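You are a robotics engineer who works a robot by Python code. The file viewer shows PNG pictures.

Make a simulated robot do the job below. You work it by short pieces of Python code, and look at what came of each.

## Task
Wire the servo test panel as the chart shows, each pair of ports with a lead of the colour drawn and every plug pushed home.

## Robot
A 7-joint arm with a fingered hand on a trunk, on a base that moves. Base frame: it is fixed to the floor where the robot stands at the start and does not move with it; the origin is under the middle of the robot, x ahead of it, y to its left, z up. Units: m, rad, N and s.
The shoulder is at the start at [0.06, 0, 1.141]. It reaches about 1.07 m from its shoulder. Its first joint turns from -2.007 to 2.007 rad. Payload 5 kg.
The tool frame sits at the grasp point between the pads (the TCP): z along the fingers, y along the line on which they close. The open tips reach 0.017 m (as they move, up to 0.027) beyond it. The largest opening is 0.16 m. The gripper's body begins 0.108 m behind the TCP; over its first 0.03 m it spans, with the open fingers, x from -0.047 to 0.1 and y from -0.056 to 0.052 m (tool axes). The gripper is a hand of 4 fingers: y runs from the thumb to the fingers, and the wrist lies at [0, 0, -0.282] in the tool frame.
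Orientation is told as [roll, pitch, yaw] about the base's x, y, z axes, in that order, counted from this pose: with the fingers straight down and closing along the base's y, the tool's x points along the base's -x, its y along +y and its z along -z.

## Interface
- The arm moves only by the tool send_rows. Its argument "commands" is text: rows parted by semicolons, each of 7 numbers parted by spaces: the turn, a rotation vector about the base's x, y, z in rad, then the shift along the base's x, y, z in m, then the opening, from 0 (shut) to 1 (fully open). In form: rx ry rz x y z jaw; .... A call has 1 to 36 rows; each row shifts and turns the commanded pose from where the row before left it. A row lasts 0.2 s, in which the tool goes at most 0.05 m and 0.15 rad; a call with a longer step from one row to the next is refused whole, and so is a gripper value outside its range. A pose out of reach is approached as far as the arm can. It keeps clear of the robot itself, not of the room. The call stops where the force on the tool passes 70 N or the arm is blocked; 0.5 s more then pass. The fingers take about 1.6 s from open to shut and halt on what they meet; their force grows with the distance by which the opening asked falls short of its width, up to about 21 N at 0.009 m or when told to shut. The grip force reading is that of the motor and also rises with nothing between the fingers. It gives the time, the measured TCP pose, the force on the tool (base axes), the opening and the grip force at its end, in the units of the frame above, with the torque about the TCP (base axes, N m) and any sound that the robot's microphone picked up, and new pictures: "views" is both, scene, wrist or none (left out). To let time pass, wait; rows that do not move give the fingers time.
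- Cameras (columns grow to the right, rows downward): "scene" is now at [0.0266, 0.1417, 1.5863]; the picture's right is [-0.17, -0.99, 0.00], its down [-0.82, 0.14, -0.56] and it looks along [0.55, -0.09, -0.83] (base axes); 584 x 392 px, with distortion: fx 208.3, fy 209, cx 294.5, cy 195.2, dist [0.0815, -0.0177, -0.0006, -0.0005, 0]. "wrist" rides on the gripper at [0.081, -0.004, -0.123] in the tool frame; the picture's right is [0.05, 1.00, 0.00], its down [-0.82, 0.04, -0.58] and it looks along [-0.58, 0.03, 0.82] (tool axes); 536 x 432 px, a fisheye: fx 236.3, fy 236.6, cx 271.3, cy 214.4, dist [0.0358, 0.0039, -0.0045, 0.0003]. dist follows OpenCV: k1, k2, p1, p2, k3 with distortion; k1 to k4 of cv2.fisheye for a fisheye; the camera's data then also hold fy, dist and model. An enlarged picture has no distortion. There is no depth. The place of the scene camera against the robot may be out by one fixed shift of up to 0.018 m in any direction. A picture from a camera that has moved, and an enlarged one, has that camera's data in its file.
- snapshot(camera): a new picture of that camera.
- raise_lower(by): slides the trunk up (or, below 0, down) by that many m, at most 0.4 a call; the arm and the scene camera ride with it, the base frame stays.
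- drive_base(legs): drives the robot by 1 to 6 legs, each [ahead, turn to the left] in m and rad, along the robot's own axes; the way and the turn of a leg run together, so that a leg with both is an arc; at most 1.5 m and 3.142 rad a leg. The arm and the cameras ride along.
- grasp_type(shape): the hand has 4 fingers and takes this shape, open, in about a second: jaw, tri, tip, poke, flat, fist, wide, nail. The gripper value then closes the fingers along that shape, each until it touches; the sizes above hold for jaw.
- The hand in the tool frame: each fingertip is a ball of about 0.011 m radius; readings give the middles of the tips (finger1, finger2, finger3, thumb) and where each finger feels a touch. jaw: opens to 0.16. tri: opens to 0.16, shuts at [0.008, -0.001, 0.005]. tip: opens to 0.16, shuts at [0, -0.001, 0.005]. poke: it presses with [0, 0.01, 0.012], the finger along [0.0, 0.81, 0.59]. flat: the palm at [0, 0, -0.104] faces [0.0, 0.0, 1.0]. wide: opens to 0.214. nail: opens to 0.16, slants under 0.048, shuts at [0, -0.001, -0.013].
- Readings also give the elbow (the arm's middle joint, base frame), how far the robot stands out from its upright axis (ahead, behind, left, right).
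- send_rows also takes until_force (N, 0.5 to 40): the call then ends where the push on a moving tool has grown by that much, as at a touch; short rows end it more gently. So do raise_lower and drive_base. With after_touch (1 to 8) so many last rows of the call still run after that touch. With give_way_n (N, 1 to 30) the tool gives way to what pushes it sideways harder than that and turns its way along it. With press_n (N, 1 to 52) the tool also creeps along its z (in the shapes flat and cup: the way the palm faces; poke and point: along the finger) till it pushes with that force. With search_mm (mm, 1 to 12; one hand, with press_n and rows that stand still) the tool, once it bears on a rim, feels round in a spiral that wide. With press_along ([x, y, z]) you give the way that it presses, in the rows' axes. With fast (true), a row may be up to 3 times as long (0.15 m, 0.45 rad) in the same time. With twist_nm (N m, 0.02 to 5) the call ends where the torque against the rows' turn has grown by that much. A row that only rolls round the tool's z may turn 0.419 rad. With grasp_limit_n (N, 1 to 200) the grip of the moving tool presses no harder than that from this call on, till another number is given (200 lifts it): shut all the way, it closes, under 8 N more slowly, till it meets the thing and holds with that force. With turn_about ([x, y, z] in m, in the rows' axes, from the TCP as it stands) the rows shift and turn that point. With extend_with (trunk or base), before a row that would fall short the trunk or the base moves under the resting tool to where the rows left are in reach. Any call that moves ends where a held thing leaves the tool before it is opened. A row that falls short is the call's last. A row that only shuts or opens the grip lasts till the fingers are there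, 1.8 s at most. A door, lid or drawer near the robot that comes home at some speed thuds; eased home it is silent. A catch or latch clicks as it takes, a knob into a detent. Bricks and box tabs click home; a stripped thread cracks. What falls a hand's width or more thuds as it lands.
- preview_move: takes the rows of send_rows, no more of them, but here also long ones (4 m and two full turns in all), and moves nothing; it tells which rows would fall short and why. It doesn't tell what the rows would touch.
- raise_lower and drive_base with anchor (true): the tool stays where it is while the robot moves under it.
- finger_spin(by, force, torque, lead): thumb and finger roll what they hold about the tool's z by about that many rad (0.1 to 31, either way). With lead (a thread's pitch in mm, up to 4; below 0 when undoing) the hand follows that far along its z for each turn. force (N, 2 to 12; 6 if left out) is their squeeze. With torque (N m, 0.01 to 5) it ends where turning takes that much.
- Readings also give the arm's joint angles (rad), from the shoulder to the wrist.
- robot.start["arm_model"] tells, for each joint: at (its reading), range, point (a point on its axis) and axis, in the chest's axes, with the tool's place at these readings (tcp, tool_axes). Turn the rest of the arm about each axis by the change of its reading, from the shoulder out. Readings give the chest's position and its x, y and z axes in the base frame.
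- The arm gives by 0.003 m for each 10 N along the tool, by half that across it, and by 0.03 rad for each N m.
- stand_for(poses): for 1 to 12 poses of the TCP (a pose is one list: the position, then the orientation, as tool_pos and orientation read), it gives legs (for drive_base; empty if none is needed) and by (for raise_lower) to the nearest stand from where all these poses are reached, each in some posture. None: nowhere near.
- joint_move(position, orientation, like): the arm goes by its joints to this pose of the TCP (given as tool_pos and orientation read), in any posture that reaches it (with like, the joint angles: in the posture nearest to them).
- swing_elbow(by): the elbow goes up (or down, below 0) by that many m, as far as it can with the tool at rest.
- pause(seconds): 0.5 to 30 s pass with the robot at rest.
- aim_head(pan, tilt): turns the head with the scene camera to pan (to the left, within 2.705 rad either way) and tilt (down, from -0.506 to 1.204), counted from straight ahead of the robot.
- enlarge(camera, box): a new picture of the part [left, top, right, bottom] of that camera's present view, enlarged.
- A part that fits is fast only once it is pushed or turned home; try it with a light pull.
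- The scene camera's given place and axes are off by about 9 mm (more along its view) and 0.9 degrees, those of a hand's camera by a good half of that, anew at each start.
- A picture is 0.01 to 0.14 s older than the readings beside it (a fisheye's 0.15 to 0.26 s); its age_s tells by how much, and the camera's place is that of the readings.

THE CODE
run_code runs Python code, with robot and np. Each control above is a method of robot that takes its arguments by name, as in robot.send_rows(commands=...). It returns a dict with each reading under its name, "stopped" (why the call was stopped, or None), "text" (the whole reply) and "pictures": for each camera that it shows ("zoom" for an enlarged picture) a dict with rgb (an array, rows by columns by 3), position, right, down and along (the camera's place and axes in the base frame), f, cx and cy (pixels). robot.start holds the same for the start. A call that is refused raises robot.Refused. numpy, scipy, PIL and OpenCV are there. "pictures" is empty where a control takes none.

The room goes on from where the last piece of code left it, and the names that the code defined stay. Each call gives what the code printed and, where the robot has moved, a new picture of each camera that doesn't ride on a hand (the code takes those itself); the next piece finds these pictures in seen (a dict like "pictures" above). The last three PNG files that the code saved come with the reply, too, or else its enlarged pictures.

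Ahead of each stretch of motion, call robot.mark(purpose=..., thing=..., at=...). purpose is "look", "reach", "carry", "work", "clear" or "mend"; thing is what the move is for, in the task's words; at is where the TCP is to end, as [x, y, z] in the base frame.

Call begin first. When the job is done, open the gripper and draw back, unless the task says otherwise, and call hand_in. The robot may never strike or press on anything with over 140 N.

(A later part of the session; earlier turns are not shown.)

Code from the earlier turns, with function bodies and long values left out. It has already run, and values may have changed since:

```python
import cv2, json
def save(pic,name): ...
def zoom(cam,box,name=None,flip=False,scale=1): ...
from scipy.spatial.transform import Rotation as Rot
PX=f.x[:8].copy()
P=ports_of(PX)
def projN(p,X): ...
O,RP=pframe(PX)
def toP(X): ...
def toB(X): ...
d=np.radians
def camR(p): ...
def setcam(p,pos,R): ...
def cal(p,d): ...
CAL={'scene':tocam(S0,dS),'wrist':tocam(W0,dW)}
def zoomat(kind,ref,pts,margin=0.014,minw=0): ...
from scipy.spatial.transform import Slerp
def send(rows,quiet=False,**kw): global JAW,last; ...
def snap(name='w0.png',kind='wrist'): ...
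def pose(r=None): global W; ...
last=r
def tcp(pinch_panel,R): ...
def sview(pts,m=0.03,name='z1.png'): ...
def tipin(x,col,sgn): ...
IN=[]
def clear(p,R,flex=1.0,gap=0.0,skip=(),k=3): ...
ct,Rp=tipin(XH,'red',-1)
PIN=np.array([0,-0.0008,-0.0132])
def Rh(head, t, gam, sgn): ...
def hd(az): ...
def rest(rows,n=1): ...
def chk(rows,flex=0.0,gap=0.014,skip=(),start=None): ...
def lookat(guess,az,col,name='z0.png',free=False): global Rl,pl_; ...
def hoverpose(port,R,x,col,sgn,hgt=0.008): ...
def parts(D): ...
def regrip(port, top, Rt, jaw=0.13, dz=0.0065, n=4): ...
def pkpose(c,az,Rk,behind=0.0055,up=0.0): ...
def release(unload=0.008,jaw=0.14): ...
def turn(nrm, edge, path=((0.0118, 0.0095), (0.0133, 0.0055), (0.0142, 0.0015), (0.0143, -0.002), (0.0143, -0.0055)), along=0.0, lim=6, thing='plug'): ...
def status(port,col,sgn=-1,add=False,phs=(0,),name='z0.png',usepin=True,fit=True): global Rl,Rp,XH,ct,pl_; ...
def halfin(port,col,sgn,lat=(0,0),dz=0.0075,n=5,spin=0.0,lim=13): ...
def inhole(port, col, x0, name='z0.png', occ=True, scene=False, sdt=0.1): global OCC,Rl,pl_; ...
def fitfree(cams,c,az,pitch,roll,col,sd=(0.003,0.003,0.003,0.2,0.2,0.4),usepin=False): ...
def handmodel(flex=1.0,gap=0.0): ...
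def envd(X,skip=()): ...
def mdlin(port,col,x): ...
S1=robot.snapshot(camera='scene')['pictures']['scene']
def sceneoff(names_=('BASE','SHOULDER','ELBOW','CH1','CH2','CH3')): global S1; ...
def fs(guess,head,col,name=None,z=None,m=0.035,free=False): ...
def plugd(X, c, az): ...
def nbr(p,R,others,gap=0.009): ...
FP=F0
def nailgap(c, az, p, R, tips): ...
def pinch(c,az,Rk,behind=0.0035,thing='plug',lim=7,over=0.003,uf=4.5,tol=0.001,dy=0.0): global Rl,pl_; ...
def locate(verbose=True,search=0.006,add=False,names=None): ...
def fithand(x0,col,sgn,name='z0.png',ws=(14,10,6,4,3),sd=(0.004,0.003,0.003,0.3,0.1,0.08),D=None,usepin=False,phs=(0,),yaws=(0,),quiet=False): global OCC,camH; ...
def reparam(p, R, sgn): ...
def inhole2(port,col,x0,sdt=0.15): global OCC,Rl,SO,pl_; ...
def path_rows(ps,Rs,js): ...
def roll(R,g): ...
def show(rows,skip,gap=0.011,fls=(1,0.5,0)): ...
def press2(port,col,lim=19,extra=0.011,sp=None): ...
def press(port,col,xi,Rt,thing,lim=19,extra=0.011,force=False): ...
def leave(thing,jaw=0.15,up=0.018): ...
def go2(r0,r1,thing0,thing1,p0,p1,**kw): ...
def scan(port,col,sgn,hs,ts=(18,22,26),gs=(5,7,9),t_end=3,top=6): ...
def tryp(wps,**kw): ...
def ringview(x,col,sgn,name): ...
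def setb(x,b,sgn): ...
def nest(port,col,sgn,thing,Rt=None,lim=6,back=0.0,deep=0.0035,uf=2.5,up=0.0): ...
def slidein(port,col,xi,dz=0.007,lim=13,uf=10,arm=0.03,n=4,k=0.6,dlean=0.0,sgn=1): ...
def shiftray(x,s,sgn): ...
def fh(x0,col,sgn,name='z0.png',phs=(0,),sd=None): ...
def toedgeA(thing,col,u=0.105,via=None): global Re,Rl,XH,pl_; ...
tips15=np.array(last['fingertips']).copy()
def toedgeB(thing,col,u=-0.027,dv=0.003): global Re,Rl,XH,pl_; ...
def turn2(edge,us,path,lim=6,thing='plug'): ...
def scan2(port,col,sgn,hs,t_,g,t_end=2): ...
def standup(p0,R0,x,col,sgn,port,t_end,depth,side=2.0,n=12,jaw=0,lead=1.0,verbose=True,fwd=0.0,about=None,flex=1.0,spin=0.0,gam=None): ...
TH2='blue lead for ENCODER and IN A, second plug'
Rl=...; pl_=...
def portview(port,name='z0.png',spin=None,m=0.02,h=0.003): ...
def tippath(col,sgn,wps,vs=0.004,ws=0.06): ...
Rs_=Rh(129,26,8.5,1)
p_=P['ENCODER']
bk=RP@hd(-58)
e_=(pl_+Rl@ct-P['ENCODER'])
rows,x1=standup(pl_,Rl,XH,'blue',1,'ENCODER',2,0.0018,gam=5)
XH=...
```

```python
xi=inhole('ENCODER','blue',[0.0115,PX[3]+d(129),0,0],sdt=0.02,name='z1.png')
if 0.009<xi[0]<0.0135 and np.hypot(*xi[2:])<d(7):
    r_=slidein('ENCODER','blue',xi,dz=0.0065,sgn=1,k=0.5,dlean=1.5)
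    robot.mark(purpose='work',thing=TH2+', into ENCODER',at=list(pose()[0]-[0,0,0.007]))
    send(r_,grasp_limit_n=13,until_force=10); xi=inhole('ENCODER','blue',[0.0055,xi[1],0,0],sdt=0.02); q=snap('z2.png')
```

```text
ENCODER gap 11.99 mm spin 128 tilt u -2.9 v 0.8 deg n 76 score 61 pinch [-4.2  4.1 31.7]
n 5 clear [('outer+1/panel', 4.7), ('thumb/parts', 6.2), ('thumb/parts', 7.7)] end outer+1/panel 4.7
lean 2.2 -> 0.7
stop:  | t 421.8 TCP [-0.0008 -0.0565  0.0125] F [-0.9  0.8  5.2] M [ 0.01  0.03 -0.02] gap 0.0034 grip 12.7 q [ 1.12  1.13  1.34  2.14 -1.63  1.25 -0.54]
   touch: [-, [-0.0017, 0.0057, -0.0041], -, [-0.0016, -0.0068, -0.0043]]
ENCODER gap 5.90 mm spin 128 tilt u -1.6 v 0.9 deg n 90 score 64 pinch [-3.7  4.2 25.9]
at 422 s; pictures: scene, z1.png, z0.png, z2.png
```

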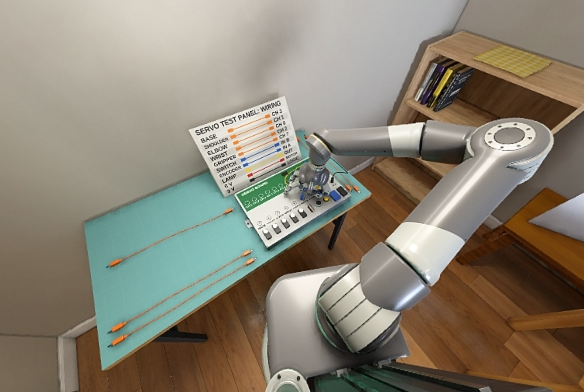

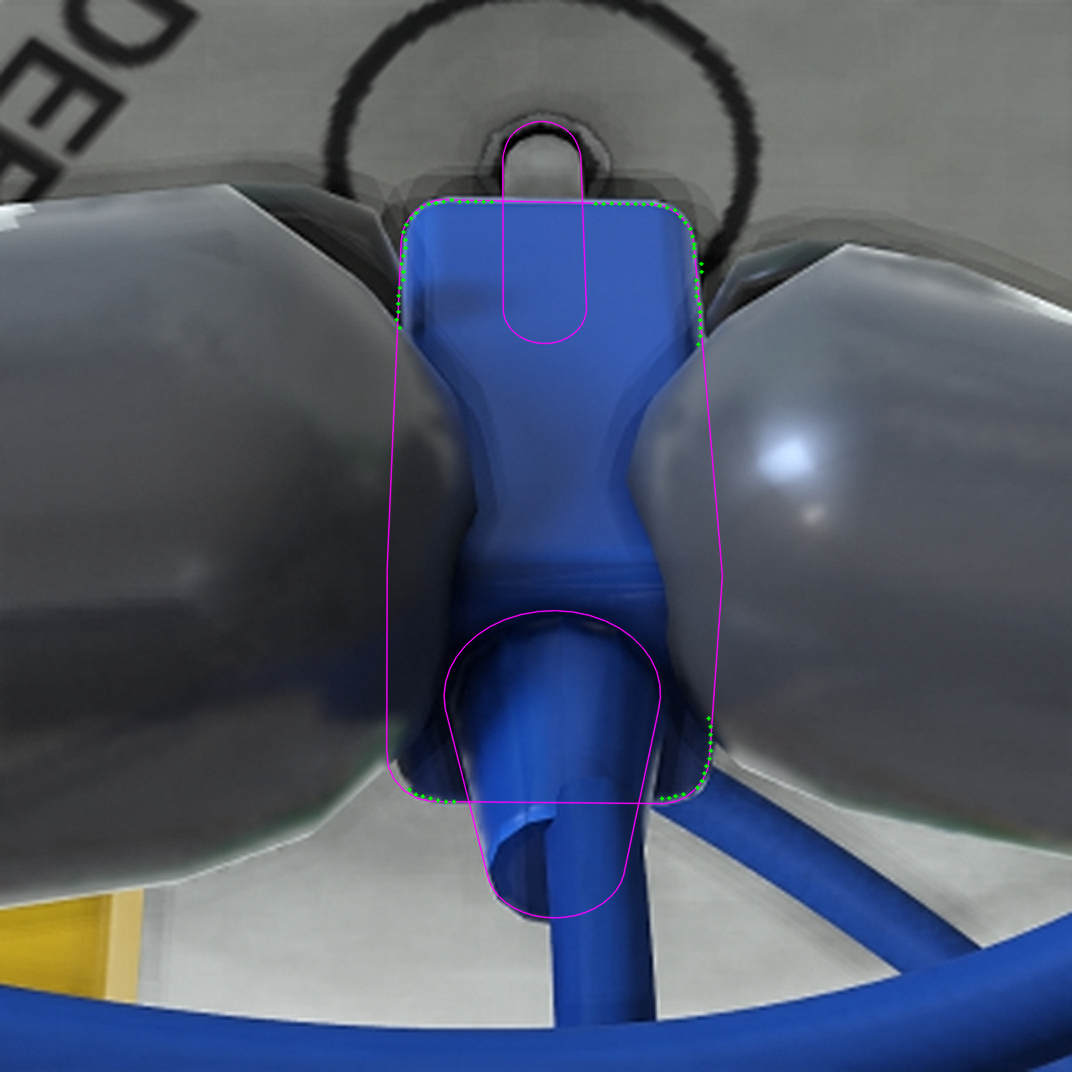

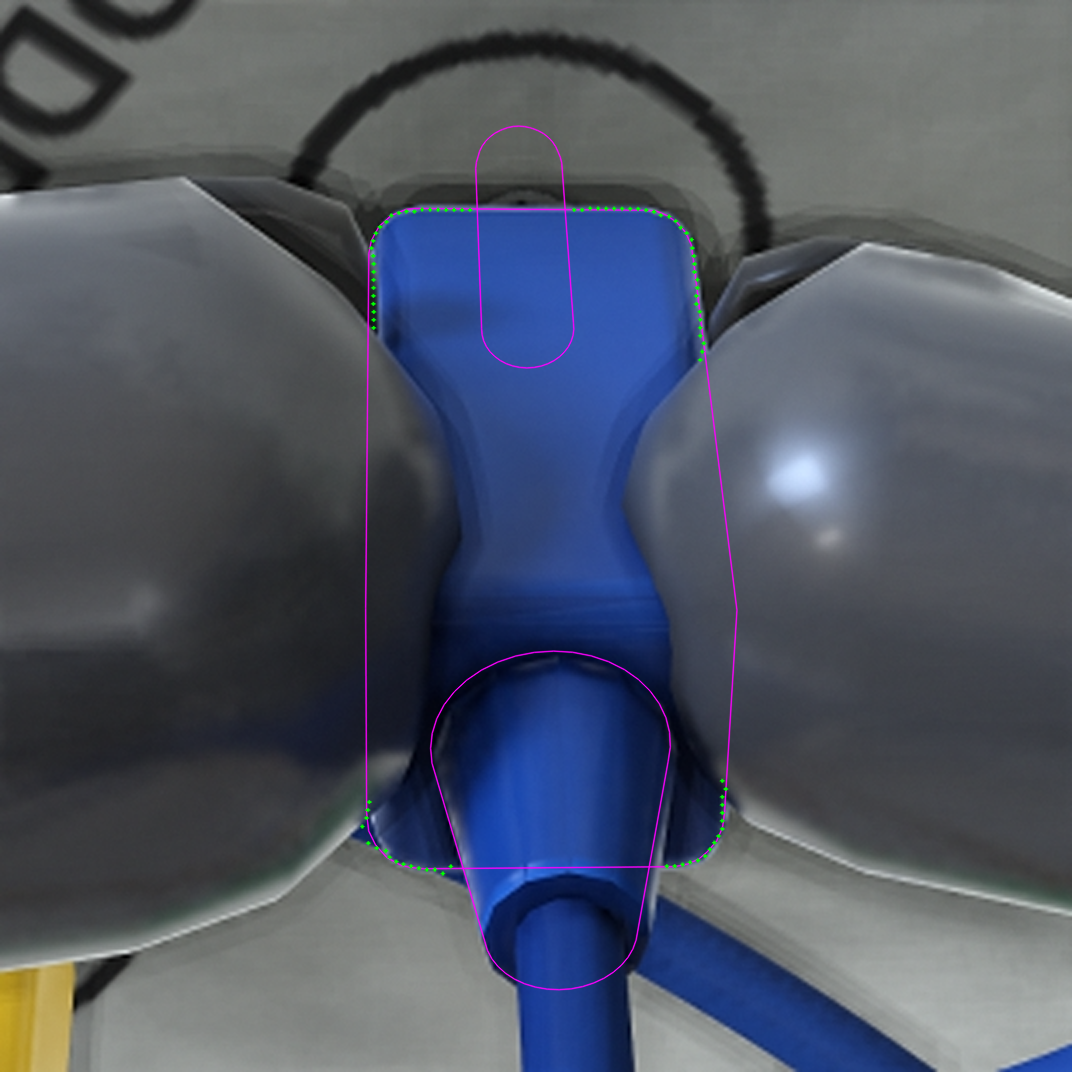

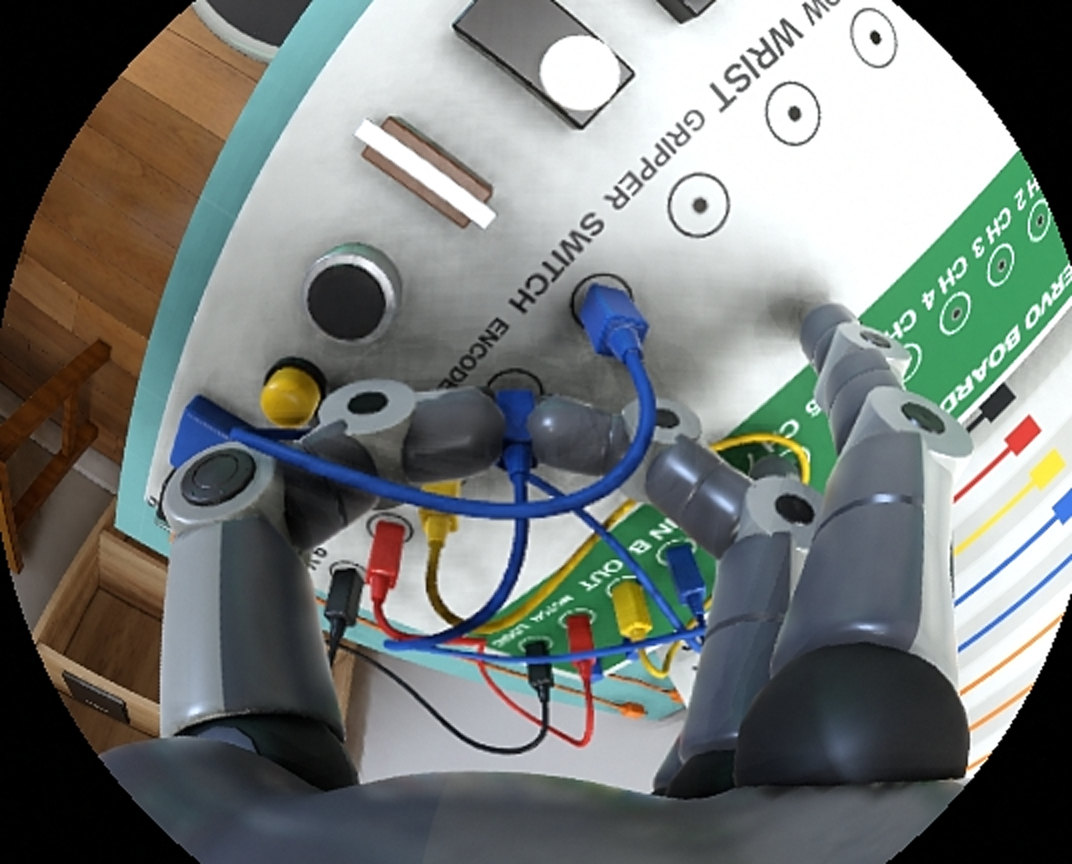

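```python
x=press('ENCODER','blue',xi,Rh(129,0,3,1),TH2+', home in ENCODER'); q=snap('z2.png')
```

```text
n 5 clear [('thumb/parts', 5.1), ('thumb/parts', 10.1), ('finger/SWITCH', 13.3)] end thumb/LAMP 16.2
stop:  | t 423.3 TCP [ 0.0025 -0.0606  0.025 ] F [-0.1  0.1  0.1] M [-0.04 -0.03 -0.01] gap 0.0214 grip 0.1 q [ 1.1   1.1   1.35  2.11 -1.61  1.31 -0.58]
   mean force: [0.06, 0.45, 0.24]
ENCODER gap 6.11 mm spin 128 tilt u -0.0 v 0.8 deg n 152 score 124 pinch [ 0.3  0.5 37.9]
stop: stopped in row 10: the force on the tool changed by as much as was ask | t 426.7 TCP [ 0.0019 -0.0602  0.0194] F [-0.7  1.5  3.1] M [ 0.    0.05 -0.02] gap 0.0036 grip 20.9 q [ 1.09  1.11  1.33  2.11 -1.62  1.3  -0.57]
   touch: [-, [0.0003, 0.0038, -0.0036], -, [-0.0005, -0.0085, -0.0028]] | heard: snap
ENCODER gap 0.54 mm spin 128 tilt u 0.3 v -1.1 deg n 129 score 108 pinch [ 0.2 -0.1 32.4]
['6V', 'MOTOR', '9V', 'LOGIC', 'OUT', 'LAMP', 'INB', 'SWITCH', 'INA', 'ENCODER']
at 427 s; pictures: scene, z1.png, z0.png, z2.png
```

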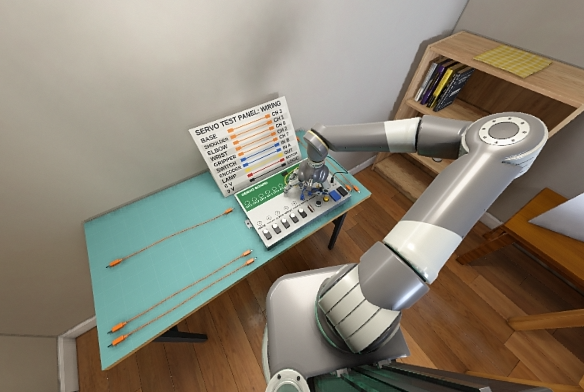

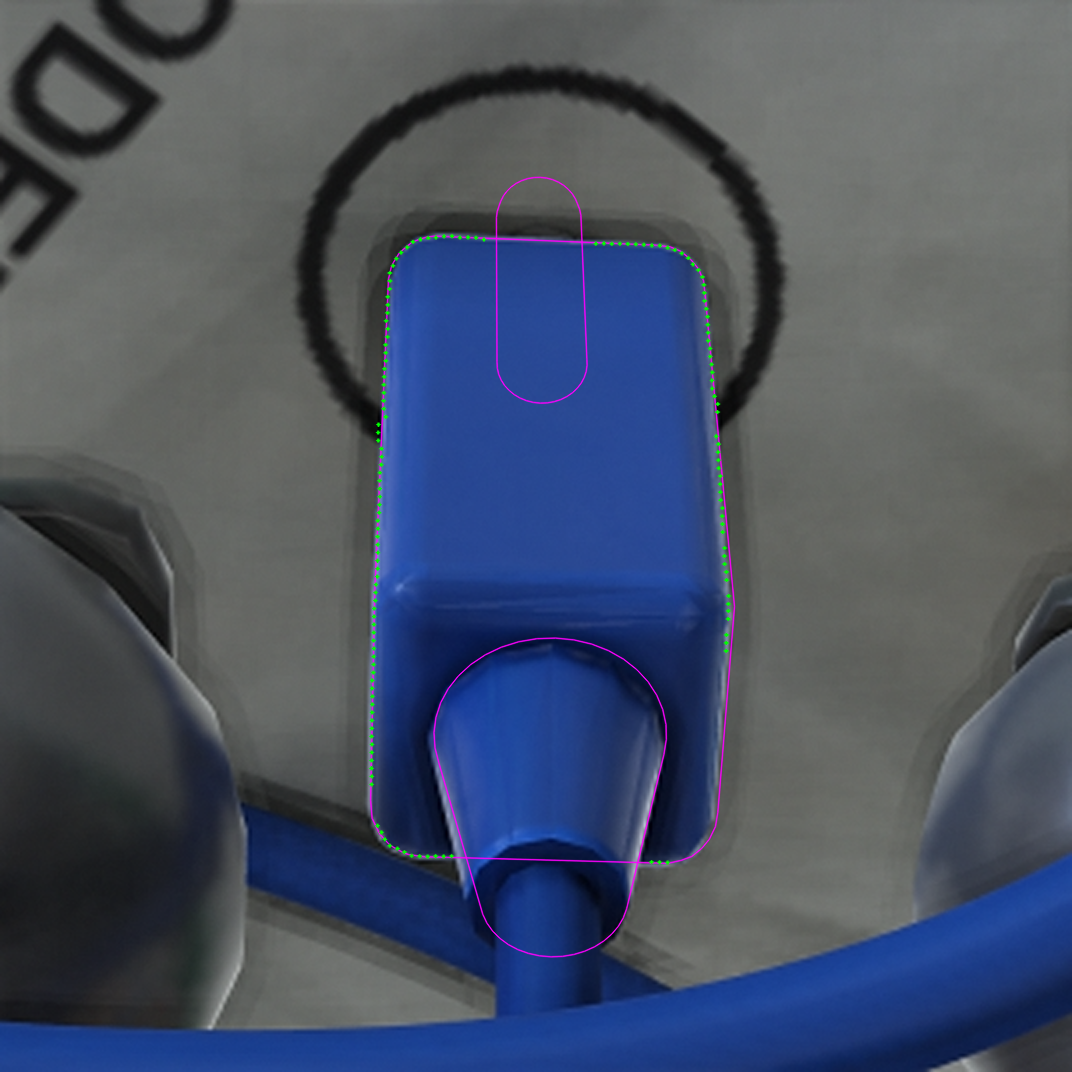

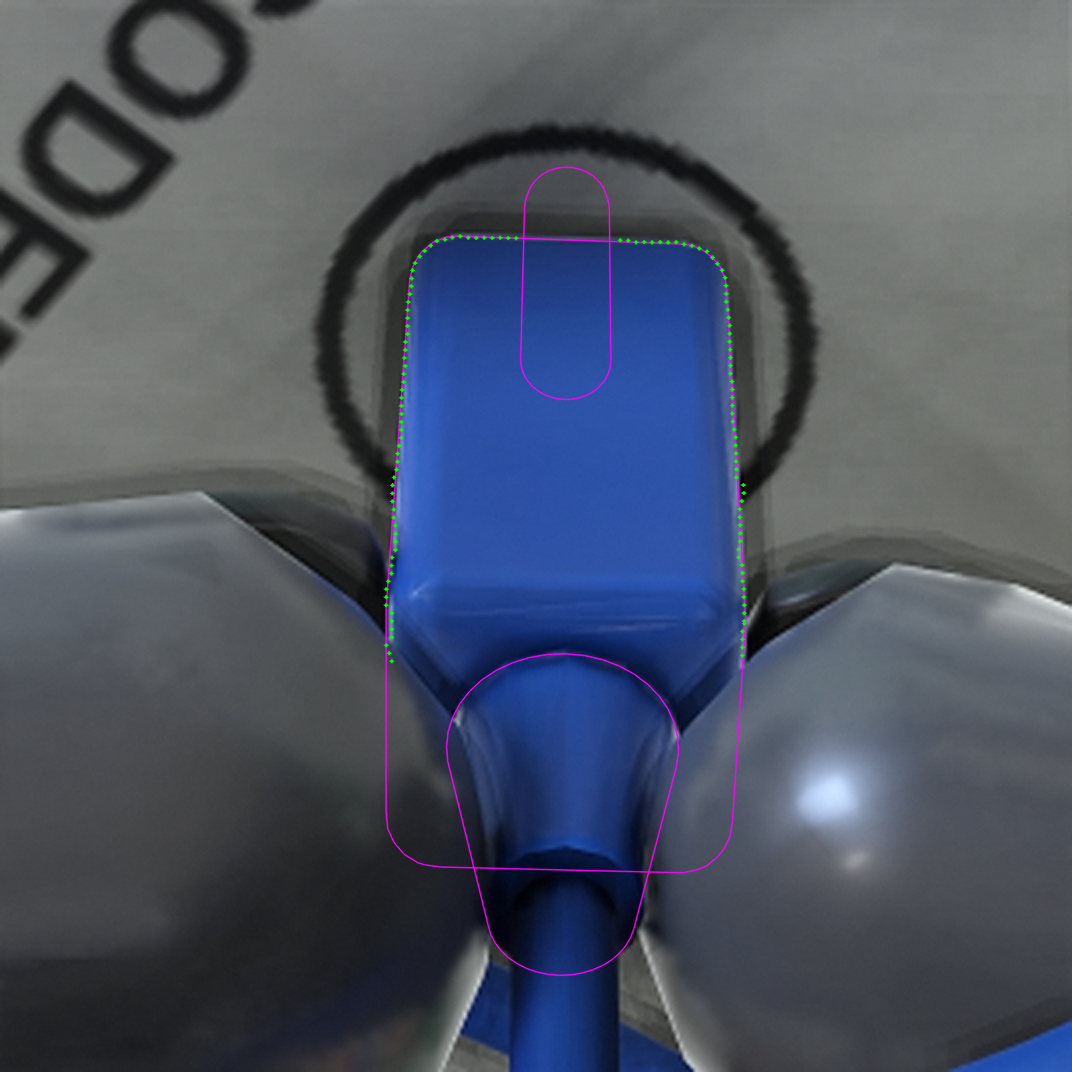

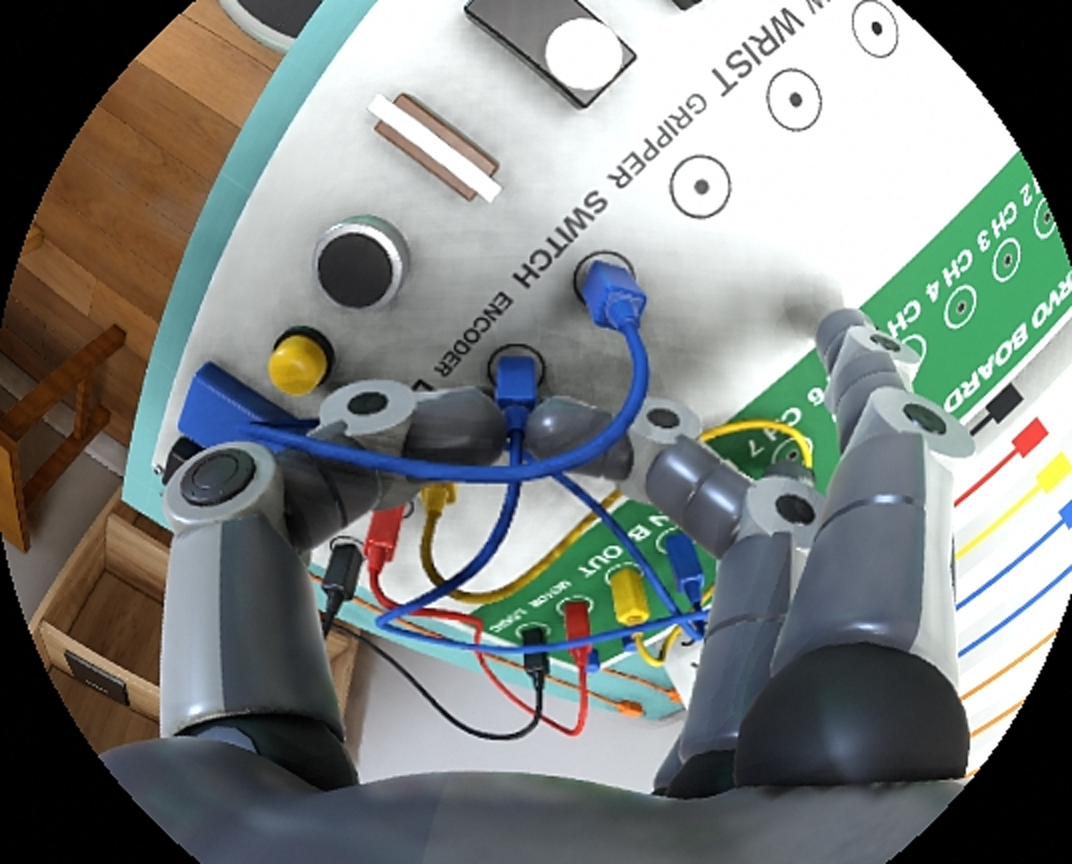

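```python
SO=sceneoff(); sview([toB([0.13,-0.25,-0.036])],0.2,'z0.png'); z=zoom('wrist',[140,230,380,400],'z1.png',scale=2)
```

```text
scene off [-0.7  0.3  0. ] 6
at 427 s; pictures: z0.png, z1.png
```

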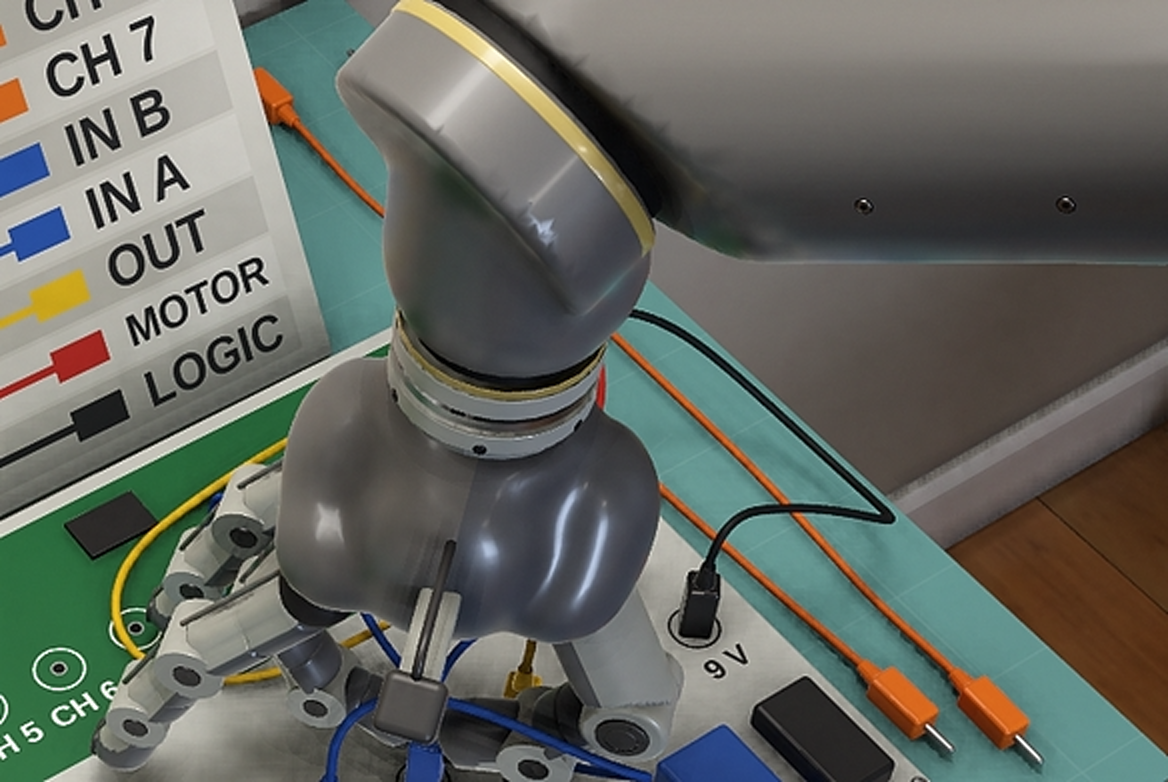

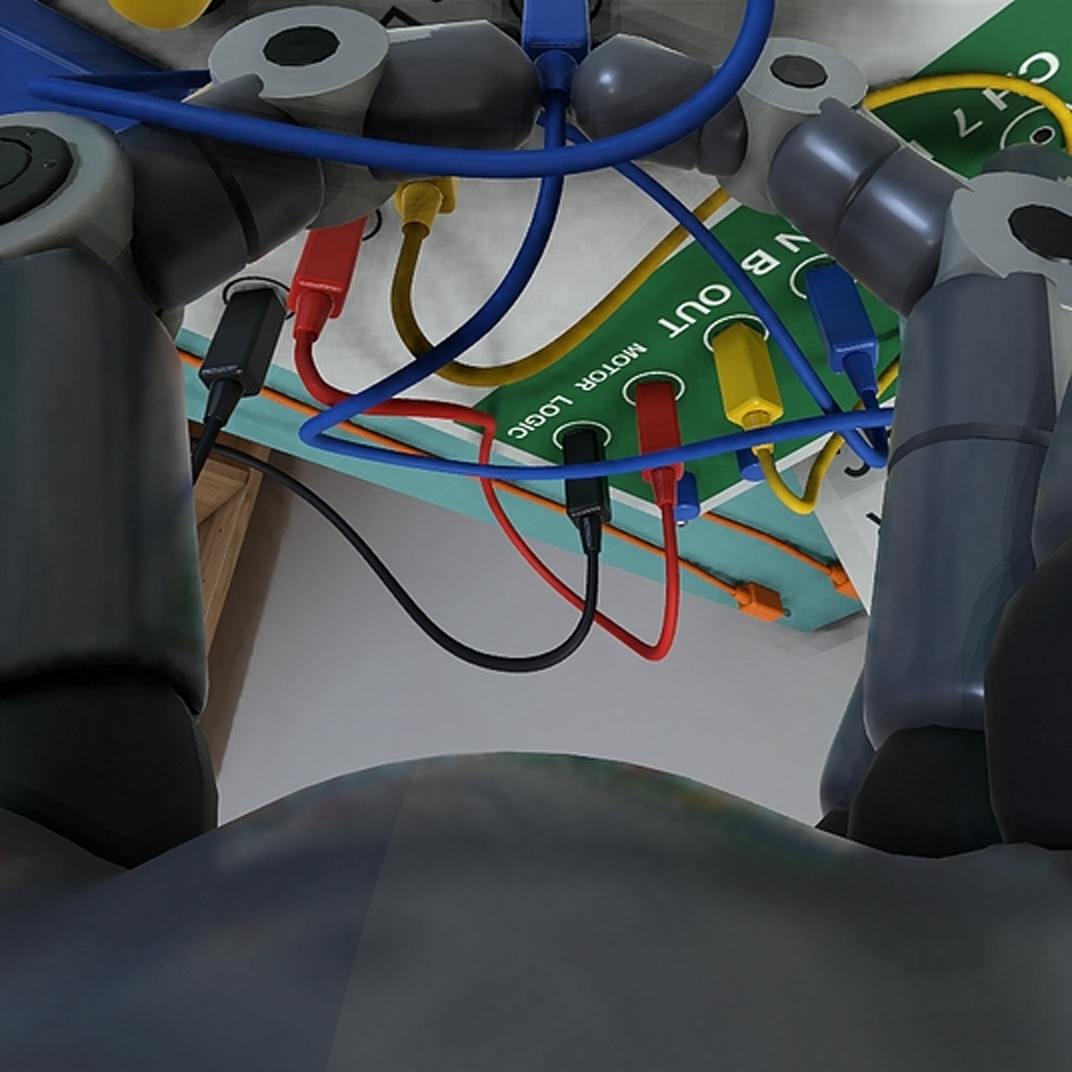

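```python
IN0=list(IN); XB=np.array([0.0043,0,0.0047,d(45),d(-2.5),d(-2)]); XA=np.array([0.0048,0,0.0052,d(45),d(3),d(2)])
HM={k:handmodel(*k) for k in ((1,0),(0.5,0.011),(0,0.011))}
def cl1(p,R,k,skip):
    nm,X,rr=HM[k]; E=envd(toP(X@R.T+p),skip); return min(((v-rr).min()*1000,e) for e,v in E.items())
def room(port,sgn,h_):
    X_=XA if sgn>0 else XB; sk=(port,)
    a=max((cl1(hoverpose(port,R,X_,'orange',sgn,0.0),R,(1,0),sk)+(g,) for g in (4,7,10) for R in [Rh(h_,23,g,sgn)]))
    b=max(min(cl1(p,R,k,sk) for k in HM)+(g,) for g in (4.5,6.5) for R in [Rh(h_,1,g,sgn)] for p in [tcp(toP(P[port])+hd(h_)*0.005+[0,0,0.0235],R)])
    R=Rh(h_,0,3,sgn); p=P[port]+[0,0,0.032]-R@PIN; c_=min(cl1(p,R,k,sk) for k in HM)
    return a,b,c_
def best(port,sgn,hs):
    out=[]
    for h_ in hs:
        a,b,c_=room(port,sgn,h_); out.append((round(min(a[0],b[0]+2,c_[0]),1),h_))
    return out
def order(seq):
    global IN
    IN[:]=IN0
    for port in seq:
        sg=-1 if port.startswith('CH') else 1; o=best(port,sg,range(20,101,5) if sg<0 else range(50,156,5)); good=[h_ for v,h_ in o if v>=2]; print(' ',port,'best',max(o),'ok',good); IN.append(port)
    IN[:]=IN0
for seq in (['CH7','GRIPPER','CH6','ELBOW','CH3','BASE','CH2','WRIST','CH1','SHOULDER'],['CH7','GRIPPER','CH6','ELBOW','CH2','WRIST','CH3','BASE','CH1','SHOULDER'],['CH7','GRIPPER','CH6','ELBOW','CH2','WRIST','CH1','SHOULDER','CH3','BASE']):
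    print(seq); order(seq)
print(last['chest'])
```

```text
['CH7', 'GRIPPER', 'CH6', 'ELBOW', 'CH3', 'BASE', 'CH2', 'WRIST', 'CH1', 'SHOULDER']
  CH7 best (np.float64(3.6), 60) ok [60, 65]
  GRIPPER best (np.float64(5.4), 130) ok [105, 110, 115, 120, 125, 130, 135, 140]
  CH6 best (np.float64(3.2), 60) ok [60]
  ELBOW best (np.float64(5.1), 50) ok [50, 55, 60, 70, 75, 80, 85, 90, 95, 100, 105, 110, 115, 120, 125, 130, 135, 140, 145, 150, 155]
  CH3 best (np.float64(7.6), 20) ok [20, 25, 30, 35, 40, 45, 50, 55, 60, 65, 70, 95]
  BASE best (np.float64(7.4), 55) ok [55, 60, 65, 80, 85, 90, 95, 100, 105, 110, 115, 120, 125, 130, 135, 140, 145, 150, 155]
  CH2 best (np.float64(4.8), 70) ok [70]
  WRIST best (np.float64(3.1), 140) ok [115, 120, 140]
  CH1 best (np.float64(3.6), 60) ok [60]
  SHOULDER best (np.float64(4.4), 140) ok [50, 135, 140, 145]
['CH7', 'GRIPPER', 'CH6', 'ELBOW', 'CH2', 'WRIST', 'CH3', 'BASE', 'CH1', 'SHOULDER']
  CH7 best (np.float64(3.6), 60) ok [60, 65]
  GRIPPER best (np.float64(5.4), 130) ok [105, 110, 115, 120, 125, 130, 135, 140]
  CH6 best (np.float64(3.2), 60) ok [60]
  ELBOW best (np.float64(5.1), 50) ok [50, 55, 60, 70, 75, 80, 85, 90, 95, 100, 105, 110, 115, 120, 125, 130, 135, 140, 145, 150, 155]
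  CH2 best (np.float64(11.7), 25) ok [20, 25, 30, 35, 40, 45, 50, 55, 60, 65, 70, 75, 80, 85]
  WRIST best (np.float64(4.4), 125) ok [100, 105, 115, 120, 125, 130, 135, 140]
  CH3 best (np.float64(7.5), 65) ok [50, 55, 60, 65, 70]
  BASE best (np.float64(6.5), 155) ok [105, 110, 115, 120, 125, 130, 135, 140, 145, 150, 155]
  CH1 best (np.float64(3.6), 60) ok [60]
  SHOULDER best (np.float64(4.4), 140) ok [50, 135, 140, 145]
['CH7', 'GRIPPER', 'CH6', 'ELBOW', 'CH2', 'WRIST', 'CH1', 'SHOULDER', 'CH3', 'BASE']
  CH7 best (np.float64(3.6), 60) ok [60, 65]
  GRIPPER best (np.float64(5.4), 130) ok [105, 110, 115, 120, 125, 130, 135, 140]
  CH6 best (np.float64(3.2), 60) ok [60]
  ELBOW best (np.float64(5.1), 50) ok [50, 55, 60, 70, 75, 80, 85, 90, 95, 100, 105, 110, 115, 120, 125, 130, 135, 140, 145, 150, 155]
  CH2 best (np.float64(11.7), 25) ok [20, 25, 30, 35, 40, 45, 50, 55, 60, 65, 70, 75, 80, 85]
  WRIST best (np.float64(4.4), 125) ok [100, 105, 115, 120, 125, 130, 135, 140]
  CH1 best (np.float64(8.8), 75) ok [60, 65, 70, 75, 80, 85, 90, 95, 100]
  SHOULDER best (np.float64(5.1), 50) ok [50, 55, 60, 65, 135, 140, 145]
  CH3 best (np.float64(3.8), 50) ok [50]
  BASE best (np.float64(5.8), 130) ok [115, 120, 125, 130, 135, 140, 145]
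Traceback (most recent call last):
  File "code222", line 24, in <module>
    print(last['chest'])
          ~~~~^^^^^^^^^
KeyError: 'chest'
at 427 s; pictures: none, as the robot has not moved
```

```python
IN[:]=IN0; print([l for l in last['text'].split('\n') if l.startswith(('chest','robot x','stands','elbow','trunk'))])
for n,g in (('R1',[-0.055,-0.237,-0.030]),('R2',[-0.077,-0.27,-0.030])): FP[n]=fs(toB(g),180,'orange','z0.png' if n=='R1' else 'z1.png')
c,az=FP['R2']
for h_ in (180,190,200,208,215):
  for g in (-3,0,3):
    Rk=Rh(h_,0,g,-1); pk=pkpose(c,az,Rk,0.004); print(h_,g,nbr(pk,Rk,['R1'],gap=0.012),[(a,float(b)) for a,b in clear(pk,Rk,0,0.012,k=8) if 'nail/table' not in a][:3],nailgap(c,az,pk,Rk,tips15))
```

```text
['elbow: [0.3327, -0.4561, 1.3069]', 'trunk travel left (down, up): [-0.752, 0.238]', 'robot x, y, heading: [0.1254, -0.1274, -0.156]', 'stands out: [0.607, 0.302, 0.345, 0.381]', 'chest position: [0.1303, -0.1278, 1.1422]', 'chest axes: [[0.9873, -0.159, 0.0002], [0.159, 0.9873, -0.0001], [-0.0002, 0.0001, 1.0]]']
orange at [ -55.4 -244.2  -30. ] heading 180.6 pitch 0.0 roll -0.0 n 57 score 55
orange at [ -77.5 -269.   -30. ] heading 177.7 pitch 0.0 roll -0.0 n 58 score 56
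180 -3 {'R1': [-5.7, 20.4, -5.3]} [('thumb/parts', -6.8), ('thumb/panel', -6.4), ('finger/table', -1.7)] [8.7 6.1]
180 0 {'R1': [-5.9, 20.3, -6.5]} [('thumb/panel', -9.8), ('thumb/parts', -8.7), ('finger/table', -0.7)] [8.2 6.7]
180 3 {'R1': [-6.1, 20.2, -7.6]} [('thumb/panel', -13.1), ('thumb/parts', -12.4), ('thumb/table', -0.1)] [7.6 7.2]
190 -3 {'R1': [-1.8, 24.4, -5.2]} [('thumb/panel', -6.1), ('thumb/parts', -5.8), ('finger/table', -1.7)] [7.1 4.6]
190 0 {'R1': [-1.8, 24.3, -6.4]} [('thumb/panel', -9.4), ('thumb/parts', -8.7), ('finger/table', -0.7)] [6.5 5.2]
190 3 {'R1': [-1.8, 24.2, -7.5]} [('thumb/panel', -12.4), ('thumb/parts', -12.1), ('thumb/table', -0.1)] [6.  5.8]
200 -3 {'R1': [2.1, 28.4, -4.9]} [('thumb/panel', -4.5), ('finger/table', -1.7), ('thumb/parts', -1.6)] [5.1 3.4]
200 0 {'R1': [2.1, 28.2, -6.0]} [('thumb/panel', -7.5), ('thumb/parts', -4.1), ('finger/table', -0.7)] [4.5 4. ]
200 3 {'R1': [2.1, 28.2, -7.1]} [('thumb/panel', -9.7), ('thumb/parts', -6.0), ('thumb/table', -0.1)] [4.  4.6]
208 -3 {'R1': [5.1, 31.4, -4.0]} [('thumb/panel', -2.0), ('finger/table', -1.7), ('thumb/parts', 1.8)] [3.2 2.8]
208 0 {'R1': [5.0, 31.3, -5.0]} [('thumb/panel', -4.5), ('finger/table', -0.7), ('thumb/parts', 0.9)] [2.7 3.4]
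208 3 {'R1': [5.0, 31.2, -5.9]} [('thumb/panel', -6.3), ('thumb/table', -0.1), ('finger/table', 0.3)] [2.2 4. ]
215 -3 {'R1': [7.5, 32.2, -2.3]} [('finger/table', -1.7), ('thumb/panel', 1.6), ('thumb/table', 2.3)] [1.4 2.2]
215 0 {'R1': [7.5, 32.3, -3.1]} [('finger/table', -0.7), ('thumb/panel', -0.3), ('thumb/table', 1.1)] [0.9 2.7]
215 3 {'R1': [7.5, 32.4, -3.8]} [('thumb/panel', -1.4), ('thumb/table', -0.1), ('finger/table', 0.3)] [0.4 3.2]
at 427 s; pictures: z0.png, z1.png
```

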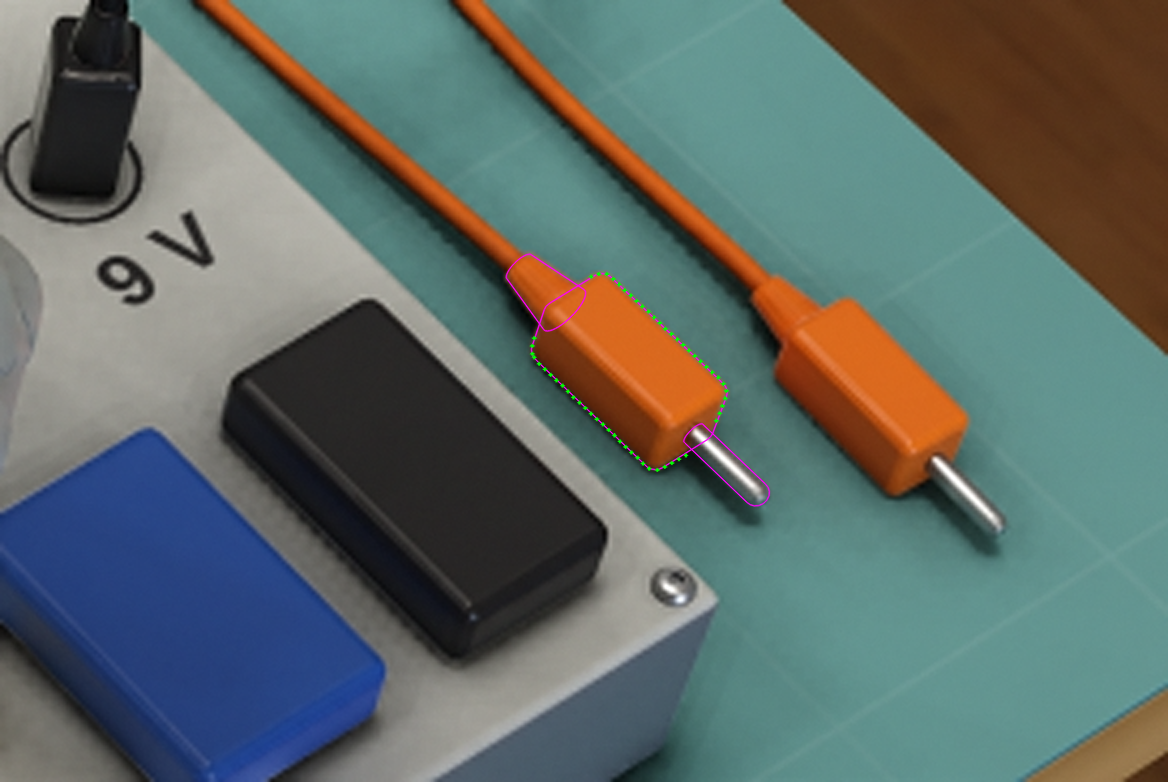

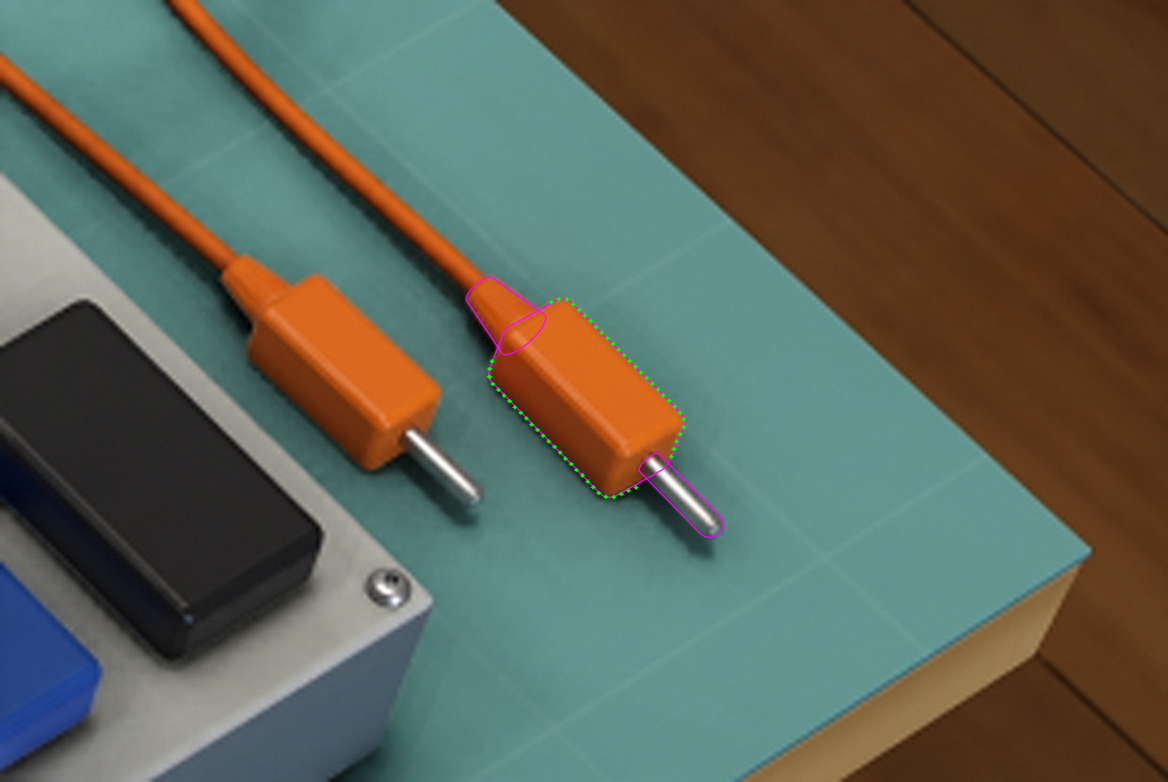

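```python
cs=cal(zoomat('scene',S1,[toB([-0.11,-0.28,-0.036])],0.05),CAL['scene']); cs=setcam(cs,cs['position']-SO,camR(cs)); im=cv2.resize(cs['rgb'],None,fx=2,fy=2,interpolation=cv2.INTER_CUBIC).copy()
q=projN(cs,np.array([toB(a) for a in ([-0.133,-0.2,-0.036],[-0.133,-0.31,-0.036],[-0.03,-0.31,-0.036])])); cv2.polylines(im,[np.round(q*2).astype(np.int32)],False,(255,0,255),1,cv2.LINE_AA)
q=projN(cs,np.array([toB(a) for a in ([-0.103,-0.15,0],[-0.103,-0.2095,0],[-0.03,-0.2095,0])])); cv2.polylines(im,[np.round(q*2).astype(np.int32)],False,(255,0,255),1,cv2.LINE_AA); save(im,'z0.png')
for u in (-0.105,-0.11,-0.115):
  for h_ in (180,188,195):
    c=toB([u,-0.271,-0.030]); Rk=Rh(h_,0,1,-1); pk=pkpose(c,PX[3]+d(180),Rk,0.004); print(u,h_,nbr(pk,Rk,['R1'],gap=0.011),[(a,float(b)) for a,b in clear(pk,Rk,0,0.011,k=8) if 'table' not in a][:2])
for q_ in ([-0.3,-0.28,0.2],[-0.3,-0.28,0.3],[-0.1,-0.28,0.5],[-0.08,0.1,0.5]): print(q_,toB(q_).round(3))
```

```text
-0.105 180 {'R1': [20.0, 46.4, 8.3]} [('thumb/panel', -9.6), ('thumb/parts', -3.3)]
-0.105 188 {'R1': [24.8, 50.9, 11.4]} [('thumb/panel', -5.7), ('thumb/parts', 3.8)]
-0.105 195 {'R1': [27.5, 53.7, 14.1]} [('thumb/panel', 0.9), ('thumb/parts', 12.2)]
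-0.11 180 {'R1': [24.8, 51.3, 13.2]} [('thumb/panel', -8.4), ('thumb/parts', -1.0)]
-0.11 188 {'R1': [29.8, 55.9, 16.3]} [('thumb/panel', -1.2), ('thumb/parts', 8.8)]
-0.11 195 {'R1': [32.5, 58.6, 19.0]} [('thumb/panel', 5.2), ('thumb/parts', 16.8)]
-0.115 180 {'R1': [29.6, 56.2, 18.1]} [('thumb/panel', -4.3), ('thumb/parts', 4.0)]
-0.115 188 {'R1': [34.8, 60.9, 21.2]} [('thumb/panel', 3.0), ('thumb/parts', 13.8)]
-0.115 195 {'R1': [37.5, 63.6, 23.9]} [('thumb/panel', 10.0), ('thumb/parts', 21.6)]
[-0.3, -0.28, 0.2] [ 0.406 -0.522  1.057]
[-0.3, -0.28, 0.3] [ 0.406 -0.522  1.157]
[-0.1, -0.28, 0.5] [ 0.599 -0.469  1.357]
[-0.08, 0.1, 0.5] [ 0.518 -0.097  1.357]
at 427 s; pictures: z0.png
```

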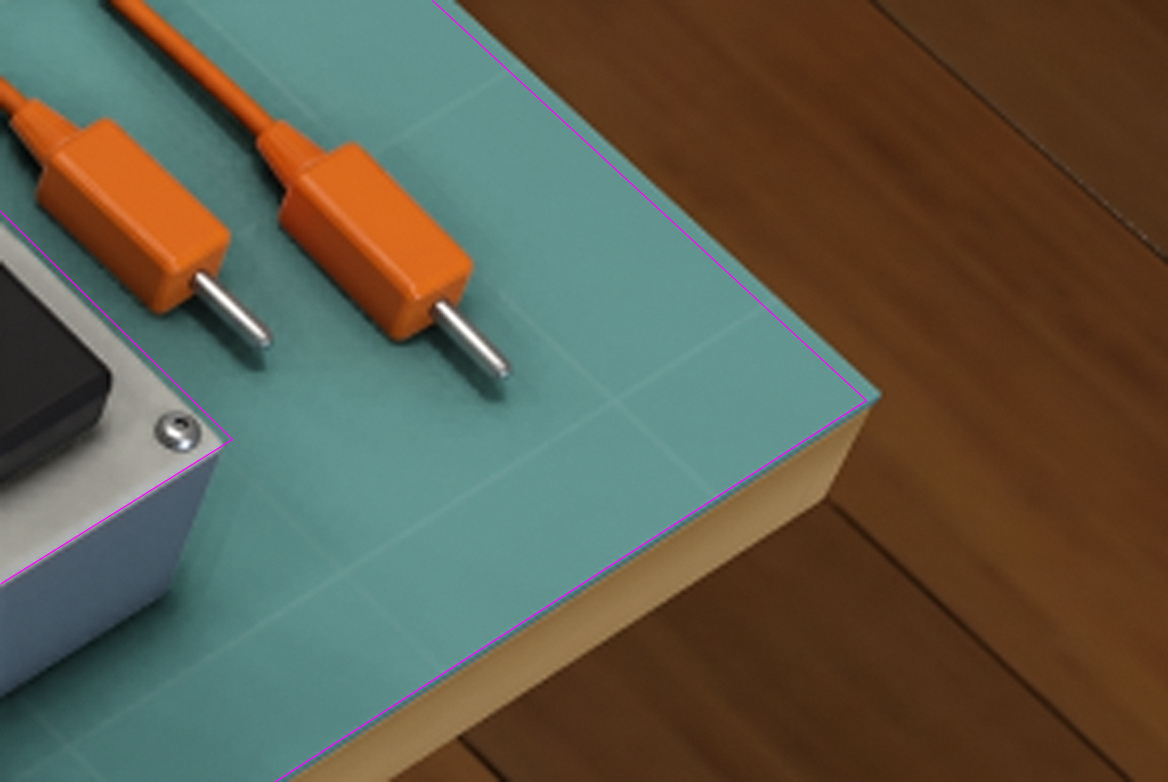

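```python
TH='orange lead for GRIPPER and CH 7, first plug'
c,az=FP['R2']; h_=np.degrees(az-PX[3]); Rk=Rh(h_-90,0,-2,1); pk=toB(toP(c)*[1,1,0]+hd(h_)*0.005+[0,0,-0.036+0.022])-Rk@[0,0,-0.002]
r0,p0,Rc=leave('',0.16); sh=-Rc[:,0]*[1,1,0]*0.002; r0[2:,3:6]+=sh; p0=p0+2*sh; Ra=Rh(125,0,3,1); Rb=Rh(95,0,0,1)
r1=tryp([(tcp([0.0,-0.075,0.125],Ra),Ra,0.16),(tcp([-0.075,-0.245,0.125],Rb),Rb,0.24),(pk+RP@[-0.012,0,0.05],Rk,0.24),(pk,Rk,0.24)],start=(p0,Rc),jaw0=0.16); chk(np.r_[r0,r1],flex=0,gap=0.028,skip=('ENCODER',))
go2(r0,r1,TH2,TH,p0,pk); print(last['fingertips']); c,az,_,_=lookat(c,az,'orange'); q=snap('z1.png'); sview([toB([0.05,-0.07,0.0])],0.17,'z2.png')
```

```text
16 every row is in reach

n 20 clear [('thumb/LAMP', 13.9), ('thumb/LAMP', 15.0), ('nail/LAMP', 15.9)] end nail/table 18.8
stop:  | t 431.3 TCP [-0.0851 -0.27   -0.0179] F [-0.1 -0.4 -0.4] M [ 0.04 -0.02  0.  ] gap 0.0373 grip 0.0 q [ 1.3   1.15  1.17  1.83 -1.6   1.34 -0.4 ]
   mean force: [0.21, -0.07, 0.24]
[[0.0299, 0.1237, -0.015], [-0.0002, 0.0298, -0.0106], [-0.0298, 0.1227, -0.0134], [0.0003, -0.0317, -0.0132]]
rings 1 shift [ 0.4 -0.7  0.3] rot [-0.3 -0.5 -0.3] rms 0.23
orange at [ -77.6 -269.4  -30. ] heading 177.5 pitch 0.0 roll -0.1 n 151 score 132
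at 431 s; pictures: scene, z0.png, z1.png, z2.png
```

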